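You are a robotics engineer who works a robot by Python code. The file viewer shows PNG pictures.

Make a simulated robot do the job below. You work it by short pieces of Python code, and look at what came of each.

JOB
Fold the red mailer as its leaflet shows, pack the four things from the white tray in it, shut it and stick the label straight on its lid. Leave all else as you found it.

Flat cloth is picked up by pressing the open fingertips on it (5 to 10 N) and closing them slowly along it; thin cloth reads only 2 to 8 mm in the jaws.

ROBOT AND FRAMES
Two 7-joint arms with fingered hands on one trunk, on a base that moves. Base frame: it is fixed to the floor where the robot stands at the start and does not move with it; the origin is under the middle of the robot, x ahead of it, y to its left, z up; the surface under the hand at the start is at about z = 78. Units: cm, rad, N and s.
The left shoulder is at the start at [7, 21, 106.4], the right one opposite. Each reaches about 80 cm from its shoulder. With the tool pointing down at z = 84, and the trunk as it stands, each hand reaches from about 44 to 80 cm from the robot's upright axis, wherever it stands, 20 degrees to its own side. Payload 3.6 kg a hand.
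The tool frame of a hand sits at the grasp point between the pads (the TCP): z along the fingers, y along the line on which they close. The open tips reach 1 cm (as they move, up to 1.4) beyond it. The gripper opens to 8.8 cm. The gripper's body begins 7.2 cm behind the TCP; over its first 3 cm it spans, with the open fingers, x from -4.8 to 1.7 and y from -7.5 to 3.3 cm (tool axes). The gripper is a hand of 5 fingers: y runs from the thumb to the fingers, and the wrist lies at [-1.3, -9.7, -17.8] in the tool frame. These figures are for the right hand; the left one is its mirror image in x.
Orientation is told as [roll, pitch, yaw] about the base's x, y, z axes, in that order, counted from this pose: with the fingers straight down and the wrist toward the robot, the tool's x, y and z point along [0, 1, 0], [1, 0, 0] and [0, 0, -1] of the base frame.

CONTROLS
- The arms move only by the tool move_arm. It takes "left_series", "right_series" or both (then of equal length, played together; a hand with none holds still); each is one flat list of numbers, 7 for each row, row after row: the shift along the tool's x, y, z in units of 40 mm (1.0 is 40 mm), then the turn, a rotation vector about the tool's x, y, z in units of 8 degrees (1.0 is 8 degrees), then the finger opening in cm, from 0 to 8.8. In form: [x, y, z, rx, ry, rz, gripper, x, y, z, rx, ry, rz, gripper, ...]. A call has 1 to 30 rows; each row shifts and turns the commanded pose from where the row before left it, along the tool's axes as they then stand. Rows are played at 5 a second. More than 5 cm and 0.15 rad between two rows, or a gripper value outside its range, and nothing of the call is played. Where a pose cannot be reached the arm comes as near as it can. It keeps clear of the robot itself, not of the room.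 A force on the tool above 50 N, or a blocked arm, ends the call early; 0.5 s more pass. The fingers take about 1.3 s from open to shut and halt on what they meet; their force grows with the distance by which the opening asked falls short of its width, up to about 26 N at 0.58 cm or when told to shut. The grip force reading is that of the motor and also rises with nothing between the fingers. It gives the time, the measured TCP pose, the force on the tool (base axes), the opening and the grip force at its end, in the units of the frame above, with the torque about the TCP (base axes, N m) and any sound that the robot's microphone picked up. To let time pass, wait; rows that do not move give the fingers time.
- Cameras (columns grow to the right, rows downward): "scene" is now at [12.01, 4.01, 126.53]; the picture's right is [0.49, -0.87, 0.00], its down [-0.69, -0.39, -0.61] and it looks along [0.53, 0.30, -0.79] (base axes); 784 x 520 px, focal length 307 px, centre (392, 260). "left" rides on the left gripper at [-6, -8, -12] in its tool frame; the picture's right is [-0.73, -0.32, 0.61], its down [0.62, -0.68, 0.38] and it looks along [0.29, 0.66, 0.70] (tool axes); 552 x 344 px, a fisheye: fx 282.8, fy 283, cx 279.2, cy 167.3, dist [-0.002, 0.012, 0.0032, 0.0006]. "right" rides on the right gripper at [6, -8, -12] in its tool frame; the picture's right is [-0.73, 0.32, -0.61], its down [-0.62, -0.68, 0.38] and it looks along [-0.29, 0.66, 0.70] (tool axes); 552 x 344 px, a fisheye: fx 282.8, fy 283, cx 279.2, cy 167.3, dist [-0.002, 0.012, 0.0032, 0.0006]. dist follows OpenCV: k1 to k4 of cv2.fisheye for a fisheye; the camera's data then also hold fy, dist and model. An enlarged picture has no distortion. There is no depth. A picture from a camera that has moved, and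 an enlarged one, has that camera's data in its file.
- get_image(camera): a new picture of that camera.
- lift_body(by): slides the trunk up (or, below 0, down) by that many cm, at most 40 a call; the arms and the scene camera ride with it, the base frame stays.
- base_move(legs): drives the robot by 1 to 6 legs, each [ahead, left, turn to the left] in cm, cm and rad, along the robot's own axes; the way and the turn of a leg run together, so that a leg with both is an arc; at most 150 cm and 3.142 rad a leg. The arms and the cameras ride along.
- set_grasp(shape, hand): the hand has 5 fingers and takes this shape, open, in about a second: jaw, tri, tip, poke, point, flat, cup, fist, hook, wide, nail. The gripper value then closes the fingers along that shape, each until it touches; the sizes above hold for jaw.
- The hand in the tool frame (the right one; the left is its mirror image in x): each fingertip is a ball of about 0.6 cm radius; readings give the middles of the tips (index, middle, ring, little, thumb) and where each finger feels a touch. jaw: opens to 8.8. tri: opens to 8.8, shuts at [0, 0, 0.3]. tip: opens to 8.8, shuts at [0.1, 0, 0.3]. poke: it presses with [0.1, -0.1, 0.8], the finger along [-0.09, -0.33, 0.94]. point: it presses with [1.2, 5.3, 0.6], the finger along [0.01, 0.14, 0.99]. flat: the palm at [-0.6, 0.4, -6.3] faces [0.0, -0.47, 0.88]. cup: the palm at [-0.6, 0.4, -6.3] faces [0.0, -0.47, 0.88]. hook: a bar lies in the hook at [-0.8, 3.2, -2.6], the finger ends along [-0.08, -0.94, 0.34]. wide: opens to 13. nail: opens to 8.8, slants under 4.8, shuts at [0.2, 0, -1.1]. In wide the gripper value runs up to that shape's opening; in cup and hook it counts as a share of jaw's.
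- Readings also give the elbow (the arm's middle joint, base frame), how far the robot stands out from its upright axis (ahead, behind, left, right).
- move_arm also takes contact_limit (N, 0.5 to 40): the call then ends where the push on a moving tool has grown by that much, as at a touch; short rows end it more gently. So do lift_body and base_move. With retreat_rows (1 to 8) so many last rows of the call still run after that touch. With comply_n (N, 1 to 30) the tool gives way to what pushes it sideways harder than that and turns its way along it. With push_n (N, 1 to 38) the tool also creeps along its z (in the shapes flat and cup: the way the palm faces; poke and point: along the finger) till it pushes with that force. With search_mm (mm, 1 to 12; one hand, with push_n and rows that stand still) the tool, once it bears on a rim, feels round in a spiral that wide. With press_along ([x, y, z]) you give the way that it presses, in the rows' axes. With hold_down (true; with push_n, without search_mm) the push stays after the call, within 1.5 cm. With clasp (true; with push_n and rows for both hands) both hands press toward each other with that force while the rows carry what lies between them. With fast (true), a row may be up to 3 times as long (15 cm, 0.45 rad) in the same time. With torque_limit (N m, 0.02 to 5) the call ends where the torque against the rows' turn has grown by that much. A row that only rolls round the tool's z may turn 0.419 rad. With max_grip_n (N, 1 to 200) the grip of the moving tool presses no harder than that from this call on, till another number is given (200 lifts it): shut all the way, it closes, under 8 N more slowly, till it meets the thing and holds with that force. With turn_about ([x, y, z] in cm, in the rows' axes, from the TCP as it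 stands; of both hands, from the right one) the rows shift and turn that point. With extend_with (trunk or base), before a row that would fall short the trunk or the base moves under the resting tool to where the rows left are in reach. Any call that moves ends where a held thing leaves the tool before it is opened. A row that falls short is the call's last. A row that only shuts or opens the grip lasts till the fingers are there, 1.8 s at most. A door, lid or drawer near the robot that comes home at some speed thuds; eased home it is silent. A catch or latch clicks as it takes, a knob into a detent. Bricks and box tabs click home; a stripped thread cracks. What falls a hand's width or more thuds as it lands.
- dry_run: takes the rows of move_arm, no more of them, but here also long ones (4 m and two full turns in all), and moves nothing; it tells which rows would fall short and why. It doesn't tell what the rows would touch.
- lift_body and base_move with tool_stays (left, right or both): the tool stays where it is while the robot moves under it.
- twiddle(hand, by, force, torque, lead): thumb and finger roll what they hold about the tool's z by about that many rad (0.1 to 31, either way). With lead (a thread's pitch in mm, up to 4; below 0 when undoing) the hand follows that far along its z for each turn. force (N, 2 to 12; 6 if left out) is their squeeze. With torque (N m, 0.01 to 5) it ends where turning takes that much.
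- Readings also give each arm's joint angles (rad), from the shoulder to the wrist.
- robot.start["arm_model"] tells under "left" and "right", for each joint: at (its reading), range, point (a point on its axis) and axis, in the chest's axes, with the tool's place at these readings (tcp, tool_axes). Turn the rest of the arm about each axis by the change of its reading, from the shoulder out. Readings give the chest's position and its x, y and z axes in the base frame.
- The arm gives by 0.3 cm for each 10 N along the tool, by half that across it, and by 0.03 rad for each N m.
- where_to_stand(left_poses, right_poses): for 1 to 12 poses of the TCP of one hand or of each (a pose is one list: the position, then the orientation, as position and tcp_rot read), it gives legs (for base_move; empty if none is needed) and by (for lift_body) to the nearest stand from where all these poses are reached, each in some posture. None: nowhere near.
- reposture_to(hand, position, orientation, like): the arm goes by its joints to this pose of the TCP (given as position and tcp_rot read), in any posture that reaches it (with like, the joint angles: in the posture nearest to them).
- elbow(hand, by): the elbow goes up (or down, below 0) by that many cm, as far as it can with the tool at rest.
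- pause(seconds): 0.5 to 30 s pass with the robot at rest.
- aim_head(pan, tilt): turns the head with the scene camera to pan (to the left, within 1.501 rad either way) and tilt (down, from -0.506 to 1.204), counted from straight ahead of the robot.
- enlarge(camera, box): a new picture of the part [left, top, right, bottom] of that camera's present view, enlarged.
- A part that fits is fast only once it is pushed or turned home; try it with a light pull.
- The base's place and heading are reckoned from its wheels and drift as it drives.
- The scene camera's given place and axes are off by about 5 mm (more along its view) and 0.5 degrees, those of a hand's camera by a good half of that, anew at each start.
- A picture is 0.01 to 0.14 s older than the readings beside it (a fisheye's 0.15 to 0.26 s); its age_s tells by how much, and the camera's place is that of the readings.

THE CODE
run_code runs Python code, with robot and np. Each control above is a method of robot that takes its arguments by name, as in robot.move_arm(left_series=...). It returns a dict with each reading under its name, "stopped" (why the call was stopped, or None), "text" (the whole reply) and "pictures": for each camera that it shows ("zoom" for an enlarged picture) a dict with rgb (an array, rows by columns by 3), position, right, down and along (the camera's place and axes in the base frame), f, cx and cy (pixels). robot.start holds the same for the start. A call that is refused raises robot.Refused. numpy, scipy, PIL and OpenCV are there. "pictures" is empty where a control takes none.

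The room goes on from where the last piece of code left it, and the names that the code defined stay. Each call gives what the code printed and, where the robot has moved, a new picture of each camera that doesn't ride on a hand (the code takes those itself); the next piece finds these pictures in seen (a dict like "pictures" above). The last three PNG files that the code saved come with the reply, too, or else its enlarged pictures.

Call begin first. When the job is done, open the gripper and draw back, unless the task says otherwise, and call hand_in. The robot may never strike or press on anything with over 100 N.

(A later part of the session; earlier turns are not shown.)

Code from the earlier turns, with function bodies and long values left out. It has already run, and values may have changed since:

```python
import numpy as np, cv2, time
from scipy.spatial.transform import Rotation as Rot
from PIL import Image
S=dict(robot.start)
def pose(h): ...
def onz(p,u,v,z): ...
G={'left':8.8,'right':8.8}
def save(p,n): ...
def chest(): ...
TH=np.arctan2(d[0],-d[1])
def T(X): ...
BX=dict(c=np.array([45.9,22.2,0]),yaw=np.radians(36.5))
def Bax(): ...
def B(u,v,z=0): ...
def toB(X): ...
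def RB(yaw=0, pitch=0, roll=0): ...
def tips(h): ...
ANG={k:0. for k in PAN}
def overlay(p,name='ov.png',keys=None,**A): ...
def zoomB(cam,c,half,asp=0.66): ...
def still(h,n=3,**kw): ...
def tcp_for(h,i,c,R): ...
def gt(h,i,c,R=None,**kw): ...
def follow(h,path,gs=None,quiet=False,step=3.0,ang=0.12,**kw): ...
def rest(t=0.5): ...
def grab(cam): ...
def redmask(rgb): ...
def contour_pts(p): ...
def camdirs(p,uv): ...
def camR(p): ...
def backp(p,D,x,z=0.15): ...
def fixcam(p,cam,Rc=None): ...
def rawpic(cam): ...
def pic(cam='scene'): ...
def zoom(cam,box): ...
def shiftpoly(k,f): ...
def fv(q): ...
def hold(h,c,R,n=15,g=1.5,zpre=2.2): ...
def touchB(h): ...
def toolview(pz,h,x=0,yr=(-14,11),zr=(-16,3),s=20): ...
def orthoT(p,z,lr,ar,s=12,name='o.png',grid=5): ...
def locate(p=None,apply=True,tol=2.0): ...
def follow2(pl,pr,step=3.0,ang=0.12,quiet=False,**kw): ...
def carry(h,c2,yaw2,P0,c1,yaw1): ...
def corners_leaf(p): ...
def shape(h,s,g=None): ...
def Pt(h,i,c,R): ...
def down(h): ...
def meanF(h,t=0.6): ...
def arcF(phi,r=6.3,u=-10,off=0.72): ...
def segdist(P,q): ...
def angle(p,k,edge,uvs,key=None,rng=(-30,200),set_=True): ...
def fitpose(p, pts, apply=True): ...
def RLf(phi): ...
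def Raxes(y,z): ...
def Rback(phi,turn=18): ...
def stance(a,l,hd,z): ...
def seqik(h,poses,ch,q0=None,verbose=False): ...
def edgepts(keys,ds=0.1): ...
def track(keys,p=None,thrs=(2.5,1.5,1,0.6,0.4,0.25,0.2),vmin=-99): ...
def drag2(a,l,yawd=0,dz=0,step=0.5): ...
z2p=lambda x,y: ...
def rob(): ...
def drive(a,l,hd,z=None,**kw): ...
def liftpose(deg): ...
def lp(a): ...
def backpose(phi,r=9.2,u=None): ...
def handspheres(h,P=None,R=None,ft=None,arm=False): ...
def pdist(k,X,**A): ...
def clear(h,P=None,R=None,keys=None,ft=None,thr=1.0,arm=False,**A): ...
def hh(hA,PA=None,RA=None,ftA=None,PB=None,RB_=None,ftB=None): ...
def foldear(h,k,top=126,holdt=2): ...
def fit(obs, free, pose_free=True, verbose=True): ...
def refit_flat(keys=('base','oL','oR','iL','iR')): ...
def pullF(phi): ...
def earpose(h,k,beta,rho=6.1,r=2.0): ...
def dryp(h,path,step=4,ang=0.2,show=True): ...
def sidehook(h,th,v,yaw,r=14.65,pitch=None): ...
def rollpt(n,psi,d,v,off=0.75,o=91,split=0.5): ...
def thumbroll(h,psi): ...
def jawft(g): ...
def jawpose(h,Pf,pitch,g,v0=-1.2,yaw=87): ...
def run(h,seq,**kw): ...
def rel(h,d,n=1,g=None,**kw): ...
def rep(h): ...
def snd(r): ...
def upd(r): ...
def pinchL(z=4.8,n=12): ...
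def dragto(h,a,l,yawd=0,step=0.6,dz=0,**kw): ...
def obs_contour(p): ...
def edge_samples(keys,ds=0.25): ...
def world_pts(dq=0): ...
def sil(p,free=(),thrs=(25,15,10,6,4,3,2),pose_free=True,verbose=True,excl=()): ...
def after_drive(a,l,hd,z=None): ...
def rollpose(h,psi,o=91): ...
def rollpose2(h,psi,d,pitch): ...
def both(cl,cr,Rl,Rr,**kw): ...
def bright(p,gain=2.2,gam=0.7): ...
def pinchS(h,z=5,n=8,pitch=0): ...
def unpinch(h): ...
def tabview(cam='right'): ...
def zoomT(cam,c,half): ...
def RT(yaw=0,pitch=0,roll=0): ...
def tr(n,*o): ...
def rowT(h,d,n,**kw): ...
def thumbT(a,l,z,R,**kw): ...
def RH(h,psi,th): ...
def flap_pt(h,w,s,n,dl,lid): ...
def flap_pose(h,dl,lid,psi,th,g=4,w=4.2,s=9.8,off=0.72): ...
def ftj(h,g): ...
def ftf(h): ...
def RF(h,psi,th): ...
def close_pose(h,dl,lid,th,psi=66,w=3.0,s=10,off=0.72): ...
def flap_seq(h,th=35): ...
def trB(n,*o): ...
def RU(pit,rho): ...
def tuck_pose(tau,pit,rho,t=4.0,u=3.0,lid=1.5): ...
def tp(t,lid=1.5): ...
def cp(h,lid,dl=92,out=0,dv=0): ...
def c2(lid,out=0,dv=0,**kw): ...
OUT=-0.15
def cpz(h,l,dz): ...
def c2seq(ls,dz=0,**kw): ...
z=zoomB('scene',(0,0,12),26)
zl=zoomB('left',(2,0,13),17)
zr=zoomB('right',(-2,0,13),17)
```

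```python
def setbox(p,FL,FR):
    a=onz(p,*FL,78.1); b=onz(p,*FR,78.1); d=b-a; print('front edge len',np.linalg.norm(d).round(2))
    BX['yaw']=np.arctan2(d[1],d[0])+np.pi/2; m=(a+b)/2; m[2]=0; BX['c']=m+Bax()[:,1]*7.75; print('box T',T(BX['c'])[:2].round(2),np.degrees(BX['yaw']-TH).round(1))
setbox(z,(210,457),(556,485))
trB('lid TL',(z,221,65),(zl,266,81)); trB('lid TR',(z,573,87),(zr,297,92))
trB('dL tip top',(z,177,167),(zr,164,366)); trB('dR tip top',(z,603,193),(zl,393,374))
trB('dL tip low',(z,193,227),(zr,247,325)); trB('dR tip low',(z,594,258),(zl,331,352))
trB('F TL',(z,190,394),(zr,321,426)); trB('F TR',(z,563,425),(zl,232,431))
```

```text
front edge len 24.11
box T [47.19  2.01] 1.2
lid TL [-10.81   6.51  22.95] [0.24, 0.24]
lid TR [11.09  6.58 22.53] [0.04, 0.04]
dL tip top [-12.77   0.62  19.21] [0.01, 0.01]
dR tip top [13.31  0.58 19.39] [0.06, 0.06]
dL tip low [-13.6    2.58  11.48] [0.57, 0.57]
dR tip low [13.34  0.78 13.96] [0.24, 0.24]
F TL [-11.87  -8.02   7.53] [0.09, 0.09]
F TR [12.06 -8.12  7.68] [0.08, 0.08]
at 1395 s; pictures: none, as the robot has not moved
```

```python
BX['c']=BX['c']+Bax()[:,0]*0.1; ANG.update(dL=72,dR=70,F=87.5,lid=2,K=92,tuck=58)
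rel('right',(11,-3,2),5)
ims=[]
nrm=np.array([0,-0.47,0.883]); fw=np.array([0,0.883,0.47])
def show(tag):
    still('right',2); ft=np.array(S['right_fingertips']); print(tag,'x',ft[:,0].round(1),'f',(ft@fw).round(1),'n',(ft@nrm+5.73).round(1))
    P,R=pose('right'); zz=zoomB('left',toB(P+R@[0,2,-4]),8); zs=zoomB('scene',toB(P+R@[0,2,-4]),11)
    ims.append(np.vstack([cv2.resize(bright(zz,1.5)['rgb'],(330,330)),cv2.resize(bright(zs,1.5)['rgb'][:,132:652],(330,330))]))
shape('right','cup'); show('cup8.8')
G['right']=6; show('cup6')
shape('right','hook'); show('hook8.8')
G['right']=6.5; show('hook6.5')
Image.fromarray(np.hstack(ims)).save('s.png')
```

```text
cup8.8 x [ 1.6 -0.8 -3.2 -5.4  4.5] f [6.3 7.2 6.4 4.1 1.6] n [-0.2 -0.3 -0.3 -0.2  1.6]
cup6 x [ 1.5 -0.8 -3.1 -5.3  4.5] f [6.  7.  6.1 3.9 1.6] n [0.8 0.8 0.9 0.7 1.6]
hook8.8 x [ 0.7 -1.  -2.4 -4.   4.1] f [1.8 2.4 1.6 0.4 2. ] n [3.2 3.6 3.4 2.6 0.7]
hook6.5 x [ 0.7 -0.9 -2.4 -3.8  4.1] f [ 0.6  0.9  0.3 -0.6  2. ] n [3.2 3.6 3.3 2.5 0.7]
at 1403 s; pictures: scene, s.png
```

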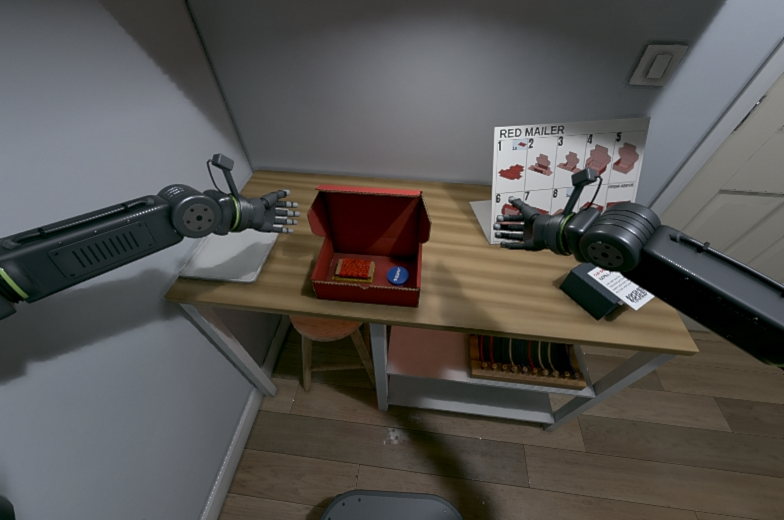

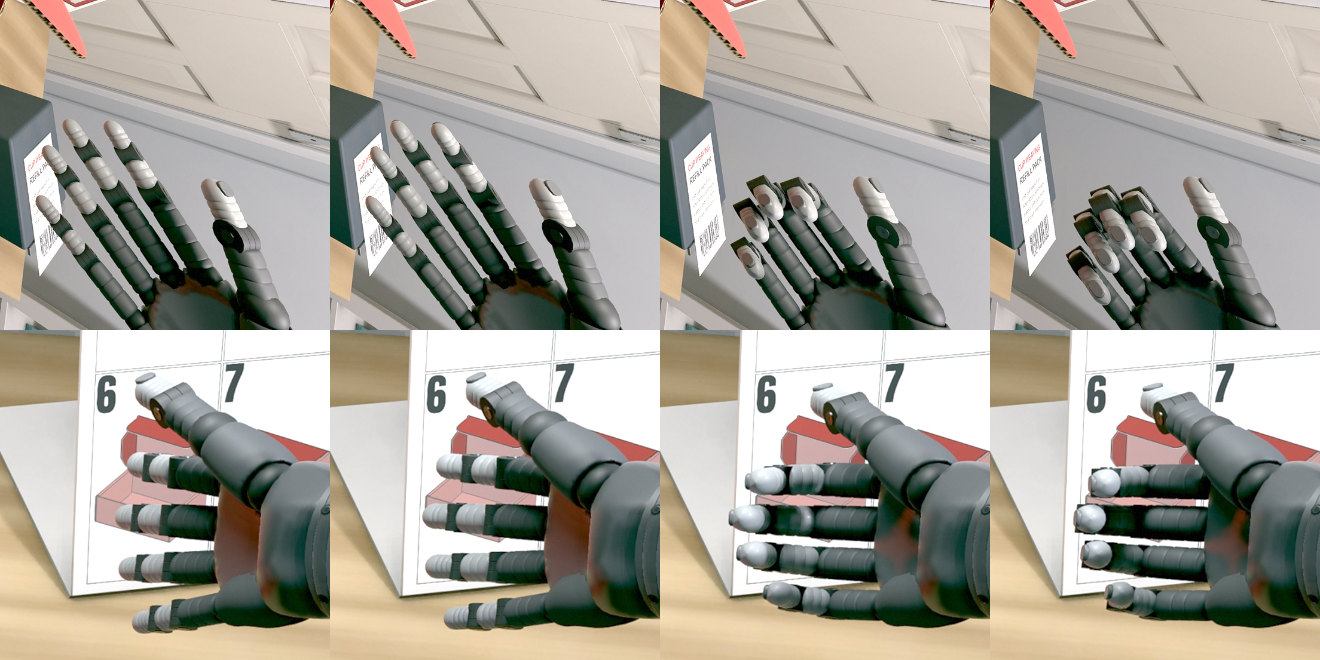

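```python
shape('right','jaw',6)
def Rlid(h,lid,yaw,pit,rol=0,lag=0):
    sg=-1 if h=='left' else 1; phi=ANG['K']-90+lid-lag
    return Rot.from_rotvec(np.radians(phi)*Bax()[:,0]).as_matrix()@RB(sg*yaw,pit,sg*rol)
def corner(h,lid,g,yaw=38,pit=-22,rol=0,w=3.6,s=10.3,dl=92,out=0,lag=0):
    R=Rlid(h,lid,yaw,pit,rol,lag); c=flap_pt(h,w,s,-0.76,dl,lid)+np.array([(-out if h=='left' else out),0,0])
    return B(*c)-R@ftj(h,g)[4],R
for yaw,pit,g in [(38,-22,4.6),(38,-22,5.0),(30,-22,4.4),(30,-30,4.6),(45,-25,5.8)]:
    P,R=corner('left',2,g,yaw,pit)
    print(yaw,pit,g,[toB(P+R@t).round(1).tolist() for t in ftj('left',g)],clear('left',P,R,ft=ftj('left',g),thr=1.0,dL=92))
for h in('left','right'):
    path=[corner(h,l,5.0) for l in (2,15,30,50)]; seqik(h,path,chest(),verbose=True)
```

```text
38 -22 4.6 [[-7.8, 6.9, 20.1], [-8.9, 7.8, 20.1], [-10.1, 8.5, 20.5], [-11.3, 9.1, 21.6], [-11.5, 3.1, 17.7]] {'f0:tuck': -0.3, 'f0:lid': -0.6, 'tip0:lid': -0.4, 'f1:lid': 0.6, 'f1:tuck': 0.7, 'tip1:lid': 0.5, 'th:dL': 0.5, 'tip4:dL': 0.0, 'palm:tuck': 0.4}
38 -22 5.0 [[-7.6, 7.1, 20.3], [-8.7, 8.1, 20.3], [-9.9, 8.8, 20.7], [-11.0, 9.4, 21.8], [-11.5, 3.1, 17.7]] {'f0:tuck': -0.3, 'f0:lid': -0.4, 'tip0:lid': -0.1, 'f1:lid': 0.8, 'f1:tuck': 0.9, 'tip1:lid': 0.8, 'th:dL': 0.5, 'tip4:dL': 0.0, 'palm:tuck': 0.4}
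30 -22 4.4 [[-8.5, 7.2, 20.0], [-9.7, 8.0, 20.1], [-11.0, 8.5, 20.4], [-12.2, 8.9, 21.5], [-11.5, 3.1, 17.7]] {'f0:tuck': -0.1, 'f0:lid': -0.2, 'tip0:lid': -0.1, 'f1:lid': 0.8, 'f1:tuck': 0.9, 'tip1:lid': 0.7, 'th:dL': 0.4, 'tip4:dL': 0.0, 'palm:tuck': 0.4}
30 -30 4.6 [[-8.6, 7.0, 20.8], [-9.8, 7.8, 20.9], [-11.1, 8.3, 21.2], [-12.4, 8.6, 22.3], [-11.5, 3.1, 17.7]] {'f0:tuck': -0.5, 'f0:lid': -0.5, 'tip0:lid': -0.2, 'f1:lid': 0.5, 'f1:tuck': 0.5, 'f1:dL': 0.9, 'tip1:lid': 0.6, 'f2:lid': 0.9, 'f2:dL': 0.9, 'th:dL': 0.5, 'tip4:dL': 0.0, 'palm:tuck': 0.2}
45 -25 5.8 [[-6.7, 7.0, 20.9], [-7.6, 8.1, 20.9], [-8.8, 8.9, 21.3], [-9.9, 9.6, 22.4], [-11.5, 3.1, 17.7]] {'f0:tuck': -0.4, 'f0:lid': -0.4, 'tip0:lid': -0.2, 'f1:lid': 0.8, 'f1:tuck': 0.8, 'tip1:lid': 0.9, 'th:dL': 0.4, 'tip4:dL': 0.0, 'palm:tuck': 0.6}
   [ 1.24  0.82 -1.37  1.38  1.66 -0.42 -0.39] 0.0 0.99 [ 13.  33. 112.]
   [ 1.08  0.93 -1.31  1.58  1.24 -0.16 -0.14] 0.0 0.93 [  9.  35. 110.]
   [ 0.62  0.9  -0.89  1.68  0.72 -0.   -0.03] 0.0 0.84 [  4.  35. 103.]
   [ 0.32  0.76 -0.69  1.57  0.47  0.41 -0.19] 0.0 0.94 [ 0. 32. 98.]
   [ 1.27  0.52 -1.43  1.47  0.72 -0.55  0.63] 0.0 0.86 [ 22. -42. 111.]
   [ 1.03  0.57 -1.27  1.66  0.19 -0.57  0.81] 0.0 0.84 [ 19. -43. 106.]
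   [ 0.71  0.54 -1.07  1.74 -0.38 -0.49  0.91] 0.0 0.77 [ 15. -43.  99.]
   [ 0.11  0.02 -0.32  1.63 -1.19  0.21  0.77] 0.0 0.42 [  1. -30.  89.]
at 1405 s; pictures: scene
```

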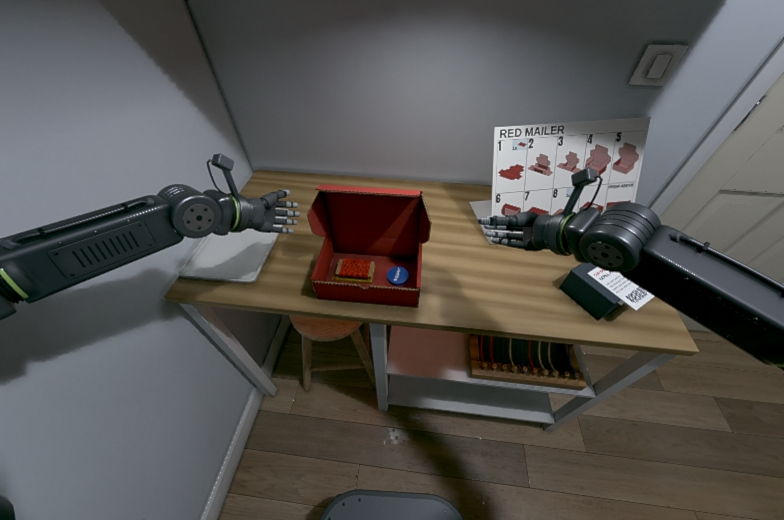

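```python
shape('left','jaw',7)
GC=5.0
def cn(h,lid,out=0,up=0,back=0):
    P,R=corner(h,lid,GC,34,-14,0,w=3.5,s=10.8,lag=(lid-2)*0.42,out=out); return P+Bax()@[0,back,up],R
for l in (2,25,48):
    P,R=cn('left',l); print(l,[toB(P+R@t).round(1).tolist() for t in ftj('left',GC)],clear('left',P,R,ft=ftj('left',GC),thr=0.8,dL=92,lid=l))
for h in('left','right'):
    sg=-1 if h=='left' else 1
    pre1=cn(h,2,out=7,up=8,back=-2); pre2=cn(h,2,out=1.0,up=6,back=0); pre3=cn(h,2,out=0.8,up=0)
    print(h,[clear(h,*p_,ft=ftj(h,7.4),thr=0.8) for p_ in (pre1,pre2,cn(h,2,out=0.8,up=3),pre3)])
    path=[pre1,pre2,pre3]+[cn(h,l) for l in (2,15,30,50)]
    print(dryp(h,path)); seqik(h,path,chest(),q0=S[h+'_joint angles'],verbose=True)
print([hh('left',*cn('left',l),ftj('left',GC),*cn('right',l),ftj('right',GC)) for l in (2,25,48)])
```

```text
2 [[-7.8, 7.7, 20.0], [-8.9, 8.6, 20.0], [-10.1, 9.3, 20.4], [-11.2, 9.9, 21.5], [-11.5, 3.2, 18.2]] {'f0:lid': 0.4, 'f0:tuck': 0.5, 'tip0:lid': 0.5, 'th:tuck': 0.2, 'th:dL': 0.4, 'tip4:dL': 0.0, 'palm:tuck': 0.8}
25 [[-7.8, 3.4, 18.5], [-8.9, 4.3, 18.7], [-10.1, 4.8, 19.2], [-11.2, 5.2, 20.5], [-11.5, -0.6, 15.7]] {'f0:lid': 0.8, 'tip0:lid': 0.6, 'th:tuck': 0.3, 'th:dL': 0.3, 'tip4:dL': 0.0}
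48 [[-7.8, 0.2, 15.6], [-8.9, 1.0, 16.0], [-10.1, 1.4, 16.6], [-11.2, 1.4, 17.9], [-11.5, -3.1, 11.9]] {'tip0:lid': 0.7, 'th:tuck': 0.5, 'th:dL': 0.3, 'tip4:dL': 0.0}
left [{}, {}, {'tip4:dL': 0.3}, {'th:dL': -0.2, 'tip4:dL': -0.1}]
19 every row is in reach
True
   [ 1.37  0.93 -1.25  1.41  1.61 -0.77 -0.27] 0.0 0.64 [ 11.  36. 116.]
   [ 1.34  0.79 -1.26  1.38  1.45 -0.74 -0.12] 0.0 0.68 [ 14.  33. 115.]
   [ 1.21  0.76 -1.24  1.35  1.4  -0.64 -0.16] 0.0 0.77 [ 13.  32. 112.]
   [ 1.2   0.75 -1.21  1.36  1.36 -0.66 -0.14] 0.0 0.75 [ 14.  32. 111.]
   [ 1.08  0.85 -1.19  1.56  1.12 -0.52  0.03] 0.0 0.9 [ 11.  34. 110.]
   [ 0.89  0.92 -1.09  1.7   0.74 -0.38  0.25] 0.0 0.81 [  7.  35. 107.]
   [ 0.5   0.86 -0.8   1.76  0.25 -0.22  0.41] 0.0 0.75 [  3.  34. 101.]
right [{}, {}, {'tip4:dR': 0.2}, {'th:dR': -0.3, 'tip4:dR': -0.3}]
19 every row is in reach
True
   [ 1.42  0.69 -1.34  1.62  1.03 -0.84  0.48] 0.0 0.57 [ 21. -46. 116.]
   [ 1.4   0.49 -1.36  1.45  0.94 -0.83  0.53] 0.0 0.58 [ 23. -41. 115.]
   [ 1.28  0.47 -1.36  1.42  0.83 -0.75  0.55] 0.0 0.66 [ 23. -40. 111.]
   [ 1.26  0.45 -1.34  1.4   0.81 -0.77  0.54] 0.0 0.65 [ 23. -40. 111.]
   [ 1.16  0.51 -1.31  1.6   0.5  -0.77  0.72] 0.0 0.65 [ 21. -42. 109.]
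   [ 0.99  0.55 -1.26  1.73  0.14 -0.77  0.84] 0.0 0.64 [ 19. -43. 105.]
   [ 0.74  0.54 -1.18  1.78 -0.34 -0.7   0.96] 0.0 0.71 [ 15. -43.  99.]
[(13.4, 'f0', 'f0'), (13.4, 'f0', 'f0'), (13.4, 'f0', 'f0')]
at 1408 s; pictures: scene
```

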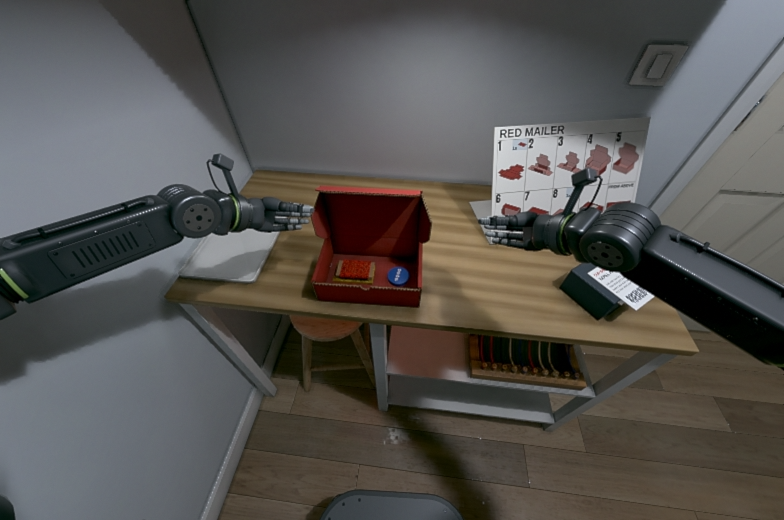

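```python
print(touchB('left'),S['left_ft_force'])
rel('left',(-8,-3,3),5)
for h in('left','right'):
    follow(h,[cn(h,2,out=7,up=8,back=-2)],gs=[7.6],contact_limit=4)
z=zoomB('scene',(0,0,12),26); save(bright(z,1.8),'z0.png')
zl=zoomB('left',(2,0,13),17); zr=zoomB('right',(-2,0,13),17)
Image.fromarray(np.hstack([bright(zl,1.5)['rgb'],bright(zr,1.5)['rgb']])).save('h.png')
```

```text
[None, array([-11.93,   0.26,  19.05]), None, None, None] [1.0, 0.1, -0.1]
L B [-16.51   3.56  27.54] yaw,pitch,roll [-34.9 -17.    2.3] F(B) [-1.1  1.  -0.2] w 7.43 q [ 1.45  0.94 -1.36  1.43  1.65 -0.73 -0.26] elbowT [ 11.  36. 117.]
R B [16.96  3.54 27.4 ] yaw,pitch,roll [ 34.6 -17.4  -2.1] F(B) [ 0.8  0.4 -1. ] w 7.61 q [ 1.42  0.7  -1.35  1.64  1.03 -0.83  0.5 ] elbowT [ 21. -47. 117.]
at 1418 s; pictures: scene, z0.png, h.png
```

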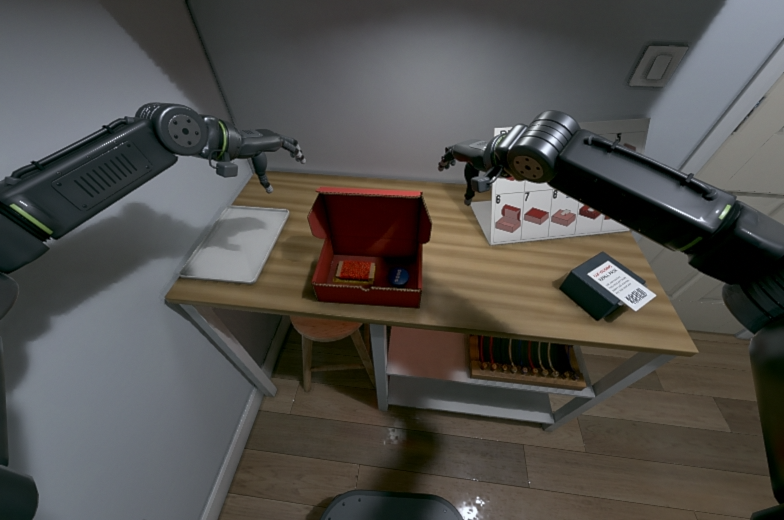

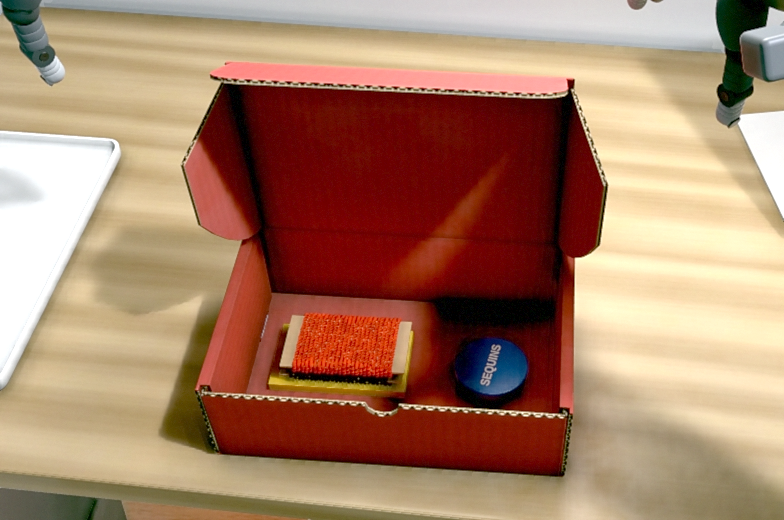

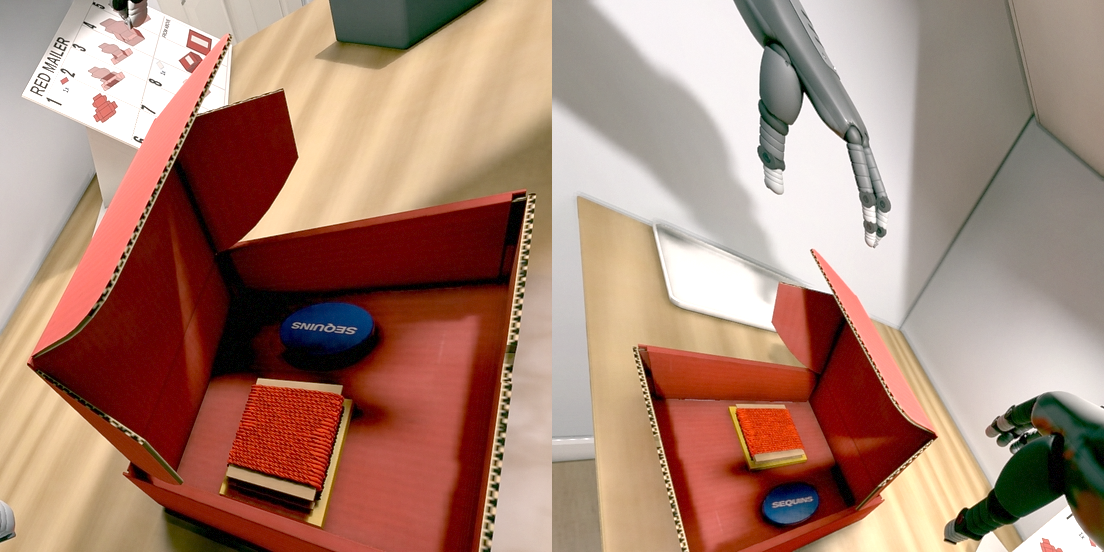

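```python
setbox(z,(217,452),(563,476))
a=trB('lid TL',(z,225,63),(zl,28,362)); b=trB('lid TR',(z,574,80),(zr,384,437))
trB('dL tip top',(z,183,165),(zr,228,283)); trB('dR tip top',(z,606,184),(zl,283,89))
trB('F TL',(z,199,391),(zr,83,348)); trB('F TR',(z,569,416),(zl,533,195))
trB('wall R front top',(z,572,409),(zl,526,190))
```

```text
front edge len 24.24
box T [46.95  1.82] 2.0
lid TL [-10.98   6.55  22.64] [0.03, 0.03]
lid TR [10.95  6.81 22.51] [0.05, 0.05]
dL tip top [-12.88   0.76  18.95] [0.07, 0.07]
dR tip top [13.21  0.84 19.17] [0.11, 0.11]
F TL [-11.83  -7.95   7.1 ] [0.27, 0.27]
F TR [11.92 -8.    7.21] [0.19, 0.19]
wall R front top [12.06 -7.75  7.6 ] [0.21, 0.21]
at 1418 s; pictures: none, as the robot has not moved
```

```python
def n2(lid,out=0,up=0,back=0,g=None,**kw):
    if g is not None: G['left']=G['right']=g
    return follow2([cn('left',lid,out,up,back)],[cn('right',lid,out,up,back)],**kw)
print([clear(h,*cn(h,2,out=1.7,up=u),ft=ftj(h,7.6),thr=0.8) for h in('left','right') for u in (3,0)])
r=n2(2,1.7,6,g=7.6,contact_limit=3,quiet=True)
r=n2(2,1.7,0,step=0.8,contact_limit=2.5,quiet=True)
if not r['stopped']:
    n2(2,1.3,0,g=6.4,step=0.2,quiet=True)
    n2(2,0.9,0,g=5.4,step=0.2,quiet=True)
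    n2(2,0.3,0,g=4.8,step=0.2)
print(tips('left').round(1),tips('right').round(1))
z=zoomB('scene',(0,2,14),24); overlay(bright(z,1.7),'z.png',keys=['lid','tuck','dR','dL'],dL=90,dR=90)
zl=zoomB('left',(-10,5,19),8); zr=zoomB('right',(10,5,19),8)
Image.fromarray(np.hstack([bright(zl,1.5)['rgb'],bright(zr,1.5)['rgb']])).save('h.png')
```

```text
[{}, {'th:dL': 0.7, 'tip4:dL': 0.8}, {}, {'th:dR': 0.5, 'tip4:dR': 0.6}]
    left_touch : [None, None, None, None, [-0.43, -3.43, 0.28]]
    right_touch : [None, None, None, None, [0.56, -3.05, 0.36]]
   STOP: stopped in row 4 (left hand): the held thing left the tool; the commanded pose is now the measured one
L B [-10.05   5.68  19.41] yaw,pitch,roll [-34.7 -17.2   2.4] F(B) [-1.3  1.2  0.4] w 5.17 q [ 1.35  0.8  -1.47  1.4   1.42 -0.55 -0.04] elbowT [ 13.  32. 115.]
R B [10.1   5.57 19.49] yaw,pitch,roll [ 34.3 -17.2  -2.3] F(B) [ 1.6  0.3 -0.4] w 5.11 q [ 1.3   0.48 -1.4   1.43  0.83 -0.74  0.58] elbowT [ 23. -40. 112.]
[[ -8.    7.9  19.9]
 [ -9.2   8.7  20.1]
 [-10.3   9.4  20.4]
 [-11.4  10.   21.5]
 [-12.    2.8  18.2]] [[ 8.   7.7 20.1]
 [ 9.2  8.5 20.2]
 [10.4  9.2 20.4]
 [11.6  9.8 21.6]
 [11.8  2.9 18.2]]
at 1429 s; pictures: scene, z.png, h.png
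```

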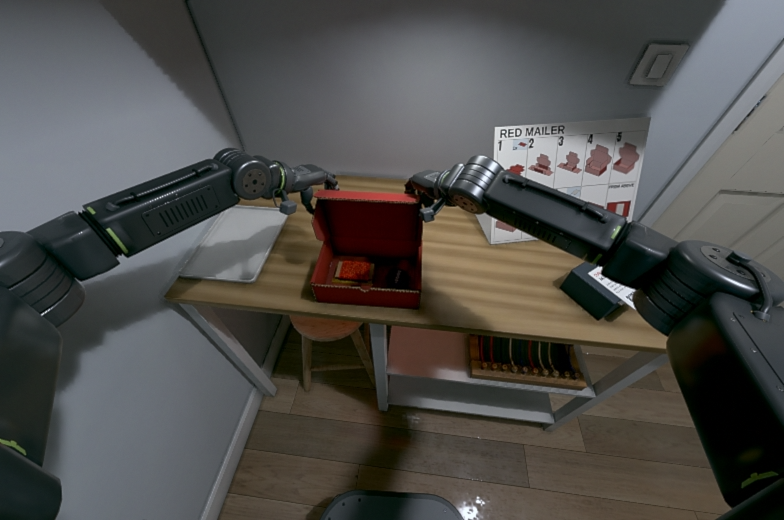

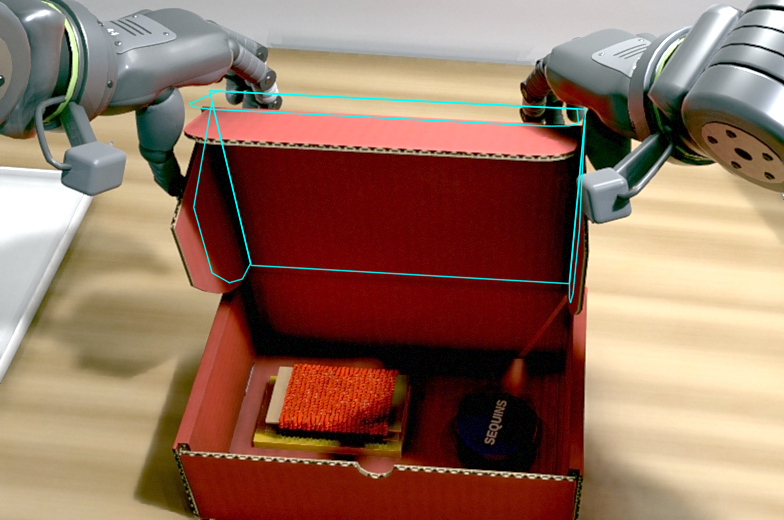

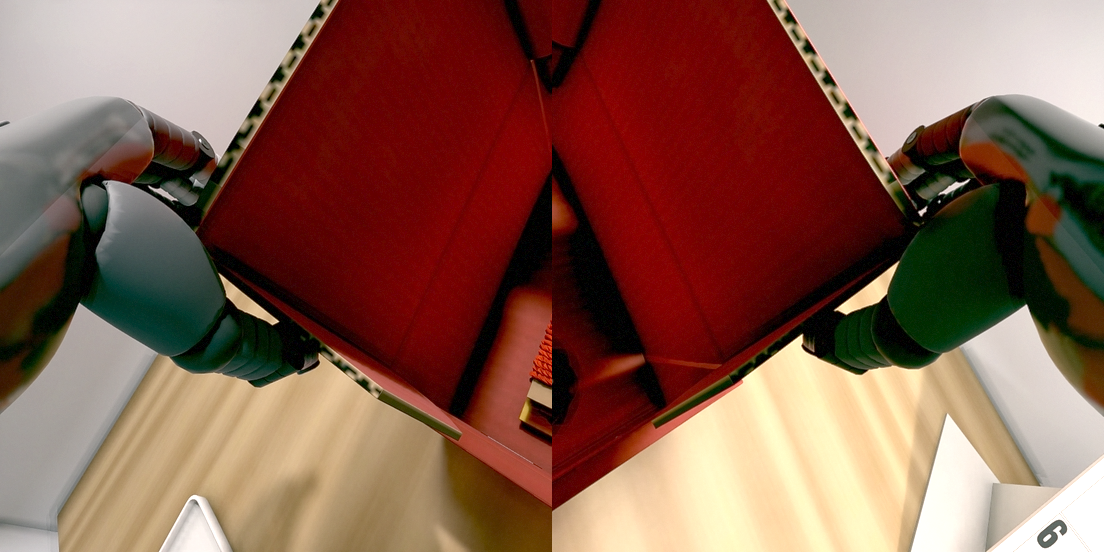

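```python
G['left']=G['right']=4.9
def arc2(ls,out=0.0,up=0.0,**kw):
    return follow2([cn('left',l,out,up) for l in ls],[cn('right',l,out,up) for l in ls],step=0.5,ang=0.05,**kw)
arc2([5,8,11,14,17],out=0.05,contact_limit=10)
print(tips('left').round(1),tips('right').round(1))
z=zoomB('scene',(0,1,13),24); overlay(bright(z,1.7),'z.png',dL=90,dR=90,lid=17); save(bright(z,1.8),'z0.png')
zl=zoomB('left',(-10,2,15),9); zr=zoomB('right',(10,2,15),9)
Image.fromarray(np.hstack([bright(zl,1.5)['rgb'],bright(zr,1.5)['rgb']])).save('h.png')
```

```text
left_touch : [[-1.0, 3.1, -3.0], None, None, None, [-0.43, -2.87, 0.43]]
    right_touch : [None, None, None, None, [0.47, -2.92, 0.37]]
L B [-9.98  2.64 18.41] yaw,pitch,roll [-36.9 -24.2   8. ] F(B) [-0.8  0.3  0.8] w 4.97 q [ 1.23  0.92 -1.42  1.63  1.   -0.41  0.26] elbowT [ 10.  35. 112.]
R B [ 9.93  2.73 18.38] yaw,pitch,roll [ 36.7 -24.5  -7.7] F(B) [0.9 0.  1.9] w 5.18 q [ 1.17  0.55 -1.35  1.64  0.46 -0.74  0.77] elbowT [ 21. -42. 109.]
[[ -7.9   4.6  19.3]
 [ -9.1   5.3  19.4]
 [-10.3   6.   19.8]
 [-11.5   6.4  21. ]
 [-11.6   0.5  16.9]] [[ 7.8  4.9 19.2]
 [ 9.   5.5 19.5]
 [10.2  6.2 19.9]
 [11.2  6.7 21.1]
 [11.5  0.5 16.8]]
at 1432 s; pictures: scene, z.png, z0.png, h.png
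```

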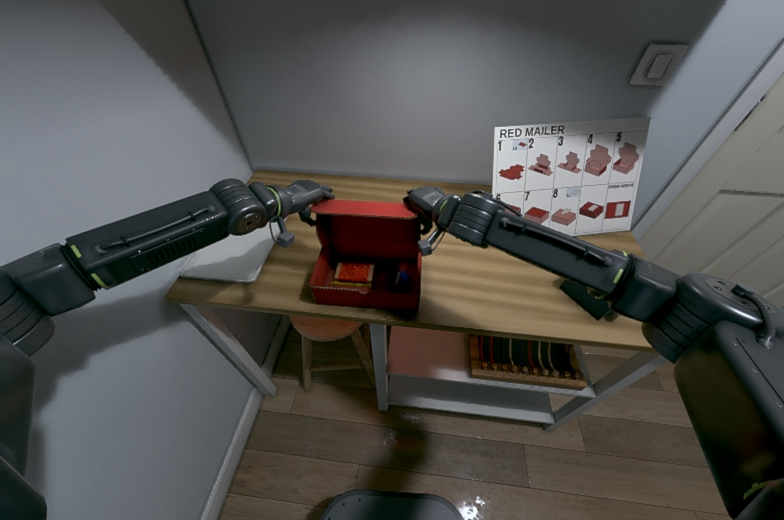

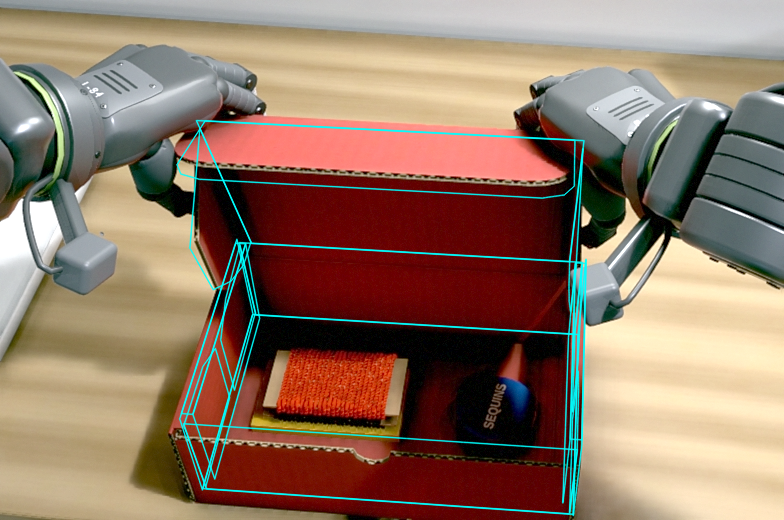

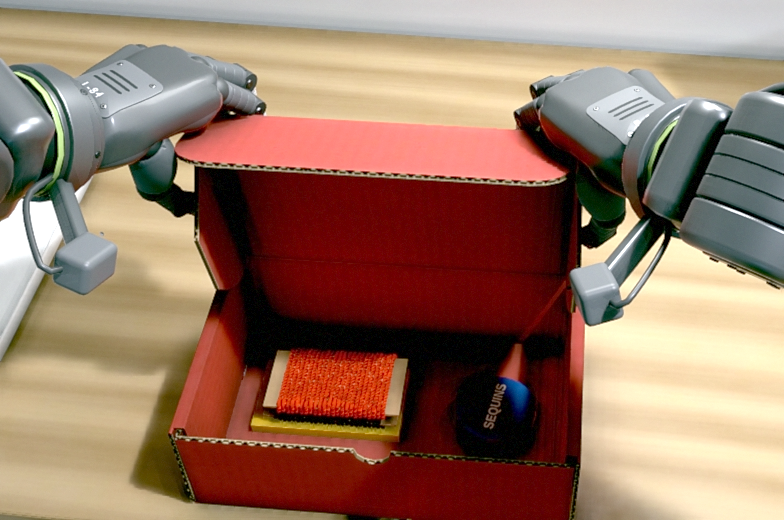

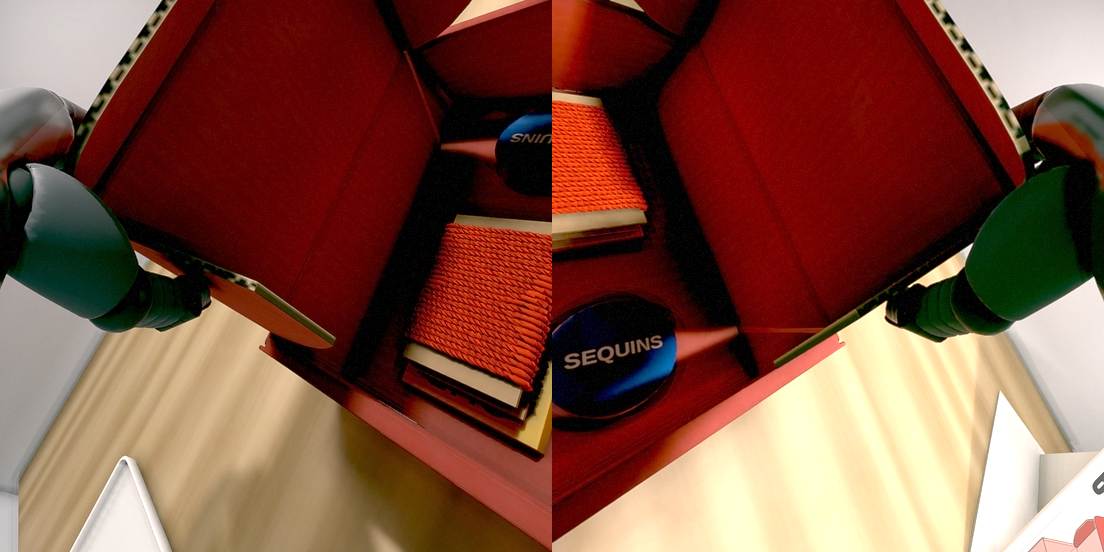

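```python
BX['c']=BX['c']-Bax()[:,1]*1.0
arc2([15,18,21,24,27],out=0.0,up=-0.35,contact_limit=12)
print(tips('left').round(1),tips('right').round(1))
z=zoomB('scene',(0,0,11),25); overlay(bright(z,1.7),'z.png',dL=90,dR=90,lid=27); save(bright(z,1.8),'z0.png')
zl=zoomB('left',(-10,2,11),9); zr=zoomB('right',(10,2,11),9)
Image.fromarray(np.hstack([bright(zl,1.5)['rgb'],bright(zr,1.5)['rgb']])).save('h.png')
```

```text
left_touch : [[-0.72, 2.07, 0.38], None, None, None, [-0.34, -2.52, 0.24]]
    right_touch : [None, None, None, None, [0.51, -2.86, 0.32]]
L B [-10.08   1.13  16.74] yaw,pitch,roll [-38.2 -29.3  11.4] F(B) [-2.3  2.1  2.2] w 3.9 q [ 1.    0.97 -1.25  1.76  0.62 -0.37  0.48] elbowT [  7.  36. 109.]
R B [10.02  1.17 16.8 ] yaw,pitch,roll [ 38.5 -29.  -11.6] F(B) [ 1.6  0.4 -0.3] w 4.93 q [ 1.04  0.58 -1.31  1.77  0.19 -0.77  0.87] elbowT [ 19. -43. 106.]
[[ -8.2   2.8  17.5]
 [ -9.5   3.4  17.8]
 [-11.    3.6  18.1]
 [-12.1   3.8  19.1]
 [-11.6  -0.6  15.2]] [[ 7.9  3.2 17.9]
 [ 9.   3.8 18.2]
 [10.3  4.4 18.6]
 [11.3  4.9 20. ]
 [11.7 -0.8 15. ]]
at 1434 s; pictures: scene, z.png, z0.png, h.png
```

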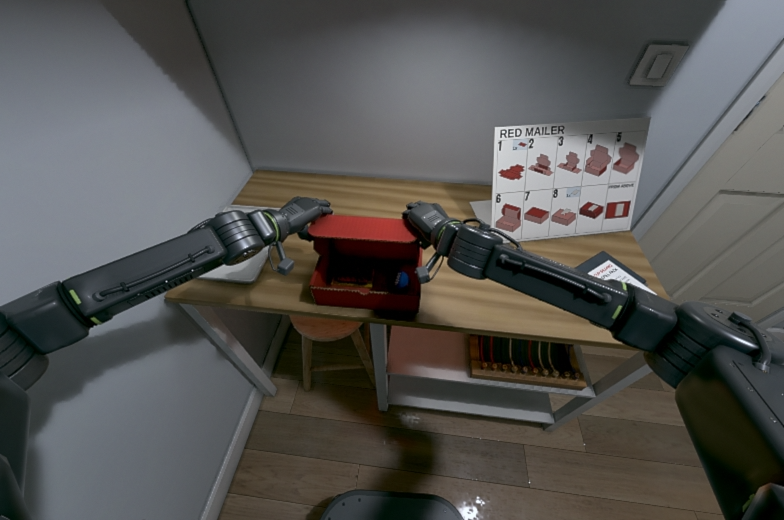

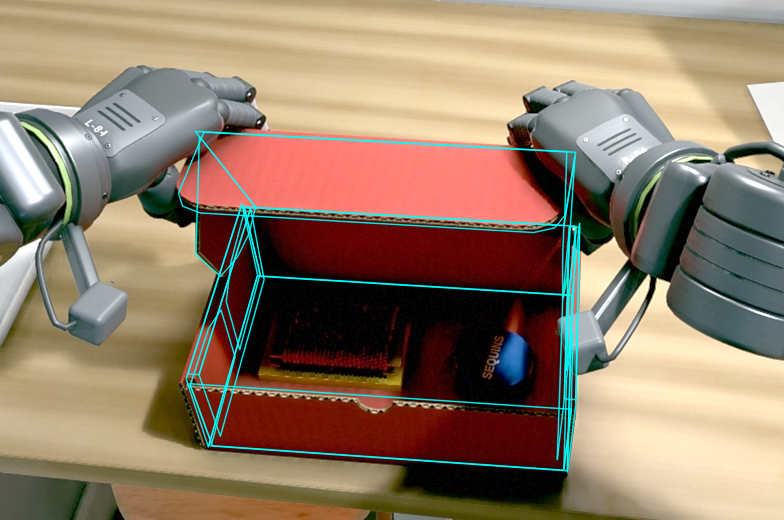

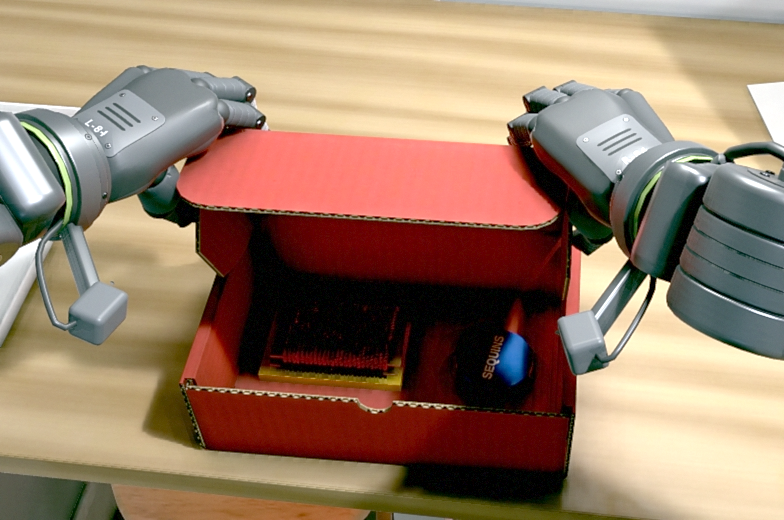

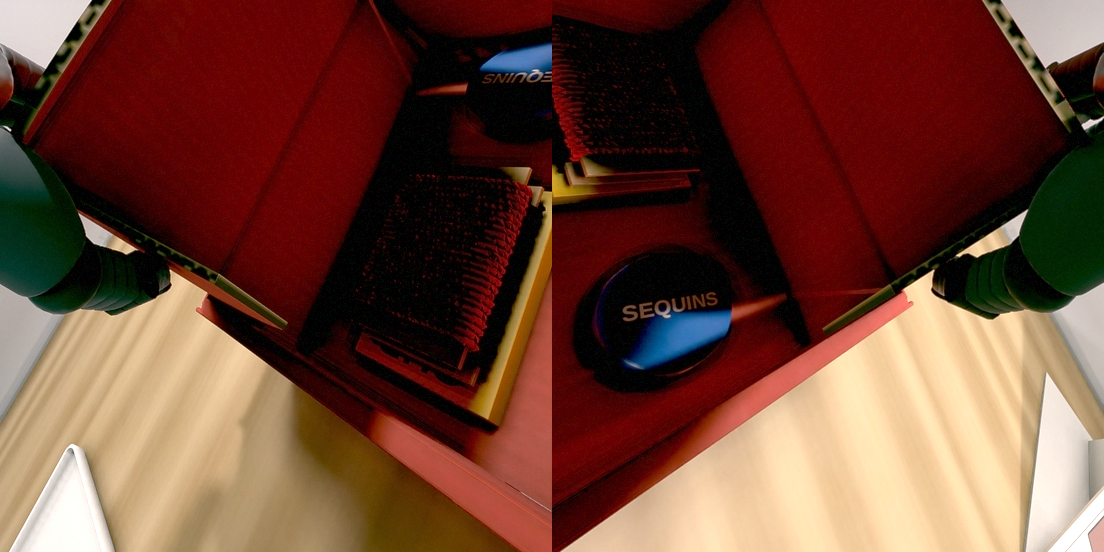

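```python
r=arc2([30,33,36,39],out=0.0,up=-0.3,contact_limit=10)
print(tips('left').round(1),tips('right').round(1))
z=zoomB('scene',(0,0,10),25); save(bright(z,1.8),'z0.png')
zl=zoomB('left',(-10,1,9),9); zr=zoomB('right',(10,1,9),9)
Image.fromarray(np.hstack([bright(zl,1.5)['rgb'],bright(zr,1.5)['rgb']])).save('h.png')
```

```text
left_touch : [[-0.67, 2.16, 0.28], None, None, None, [-1.53, -1.92, -6.82]]
    right_touch : [None, None, None, None, [0.46, -2.85, 0.25]]
L B [-9.84 -0.6  15.32] yaw,pitch,roll [-41.2 -34.4  17. ] F(B) [-3.7  1.2  3.9] w 3.94 q [ 0.73  0.96 -1.03  1.82  0.29 -0.33  0.59] elbowT [  4.  36. 106.]
R B [ 9.81 -0.68 15.27] yaw,pitch,roll [ 40.9 -34.5 -17. ] F(B) [ 2.5 -1.3  0.6] w 4.87 q [ 0.91  0.59 -1.3   1.82 -0.11 -0.77  0.98] elbowT [ 17. -44. 103.]
[[ -8.    1.1  16.4]
 [ -9.2   1.5  16.7]
 [-10.7   1.7  17. ]
 [-11.8   1.8  18.1]
 [-11.4  -2.2  13.6]] [[ 7.7  1.3 16.6]
 [ 8.9  1.8 17. ]
 [10.1  2.3 17.5]
 [11.1  2.6 18.9]
 [11.4 -2.5 13.3]]
at 1437 s; pictures: scene, z0.png, h.png
```

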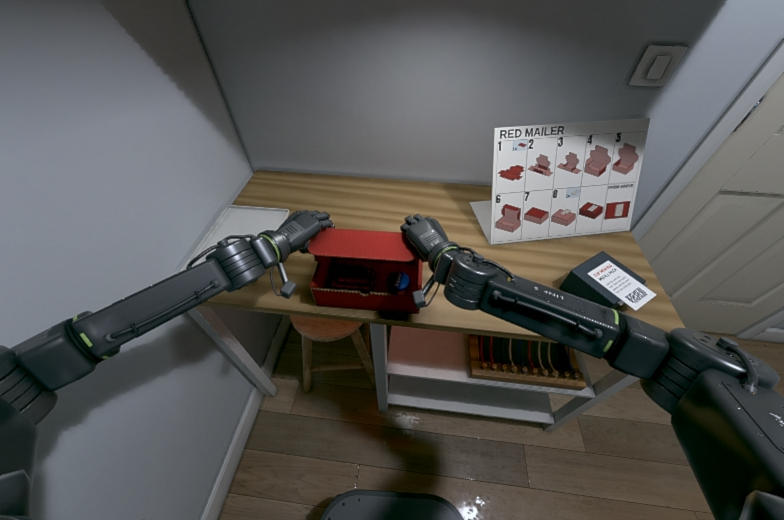

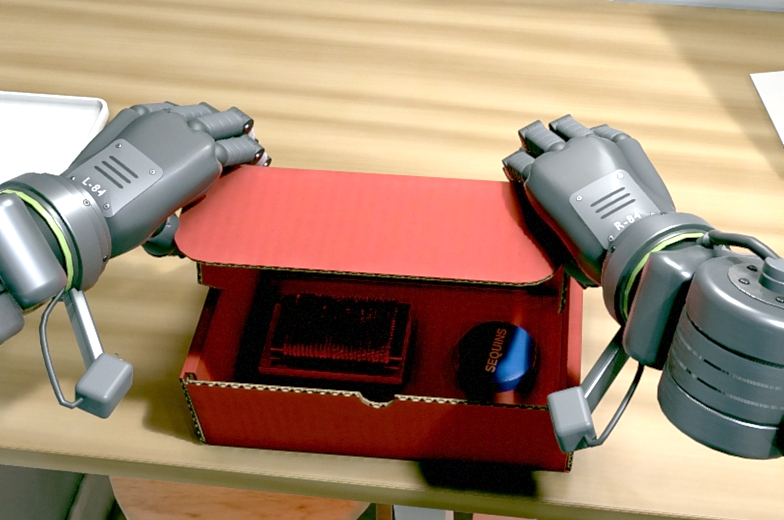

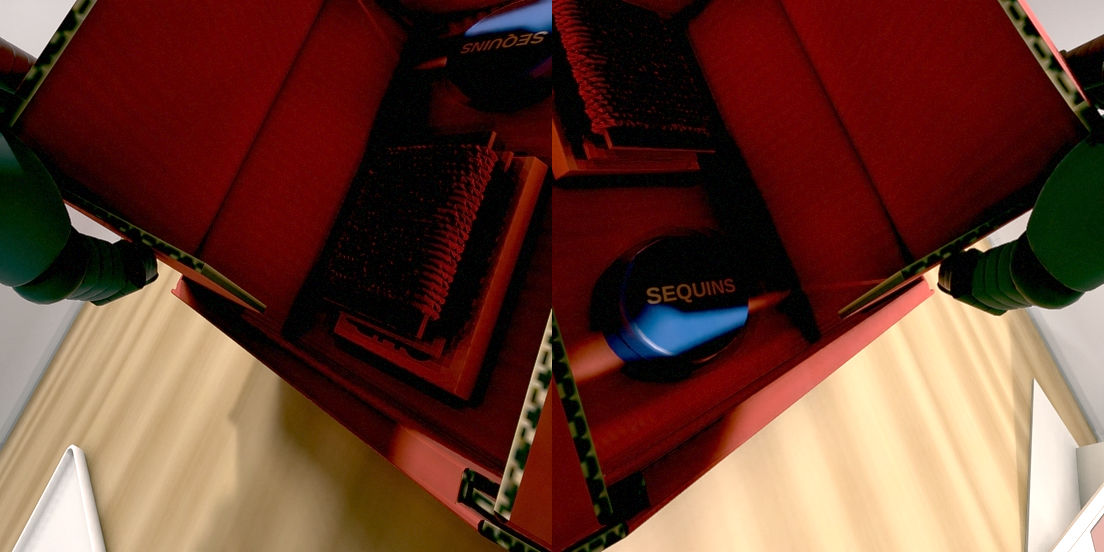

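```python
for h in('left','right'): print(clear(h,*cn(h,57,0.2,-0.3),ft=ftj(h,4.9),thr=1.5,dL=90,dR=90,lid=57))
r=arc2([42,45,48,51,54,57],out=0.25,up=-0.3,contact_limit=10)
print(tips('left').round(1),tips('right').round(1))
z=zoomB('scene',(0,0,9),25); save(bright(z,1.8),'z0.png')
zl=zoomB('left',(-9,-2,9),9); zr=zoomB('right',(9,-2,9),9)
Image.fromarray(np.hstack([bright(zl,1.5)['rgb'],bright(zr,1.5)['rgb']])).save('h.png')
```

```text
{'f0:lid': 0.7, 'f0:tuck': 1.3, 'tip0:lid': 0.4, 'tip1:lid': 1.1, 'th:tuck': 0.7, 'th:dL': 0.4, 'tip4:dL': 0.1}
{'f0:lid': 0.7, 'f0:tuck': 1.3, 'tip0:lid': 0.4, 'tip1:lid': 1.1, 'th:tuck': 0.7, 'th:dR': 0.4, 'tip4:dR': 0.1}
    left_touch : [[-0.64, 2.34, 0.43], None, None, None, [-0.4, -2.49, 0.26]]
L B [-10.08  -2.19  12.44] yaw,pitch,roll [-46.9 -41.7  26.2] F(B) [-0.8  0.3  3.8] w 4.01 q [ 0.33  0.83 -0.68  1.8  -0.09 -0.17  0.6 ] elbowT [-0. 33. 99.]
R B [10.23 -2.14 12.34] yaw,pitch,roll [ 46.7 -41.8 -26. ] F(B) [-0.1  0.5 -0.6] w 4.89 q [ 0.69  0.57 -1.22  1.8  -0.56 -0.69  1.11] elbowT [ 14. -44.  99.]
[[ -8.3  -0.7  13.8]
 [ -9.5  -0.4  14.1]
 [-10.9  -0.2  14.5]
 [-12.   -0.3  15.6]
 [-11.6  -3.4  10.4]] [[ 8.1 -0.5 14. ]
 [ 9.3 -0.  14.5]
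 [10.5  0.4 15. ]
 [11.5  0.5 16.5]
 [11.9 -3.6 10.1]]
at 1440 s; pictures: scene, z0.png, h.png
```

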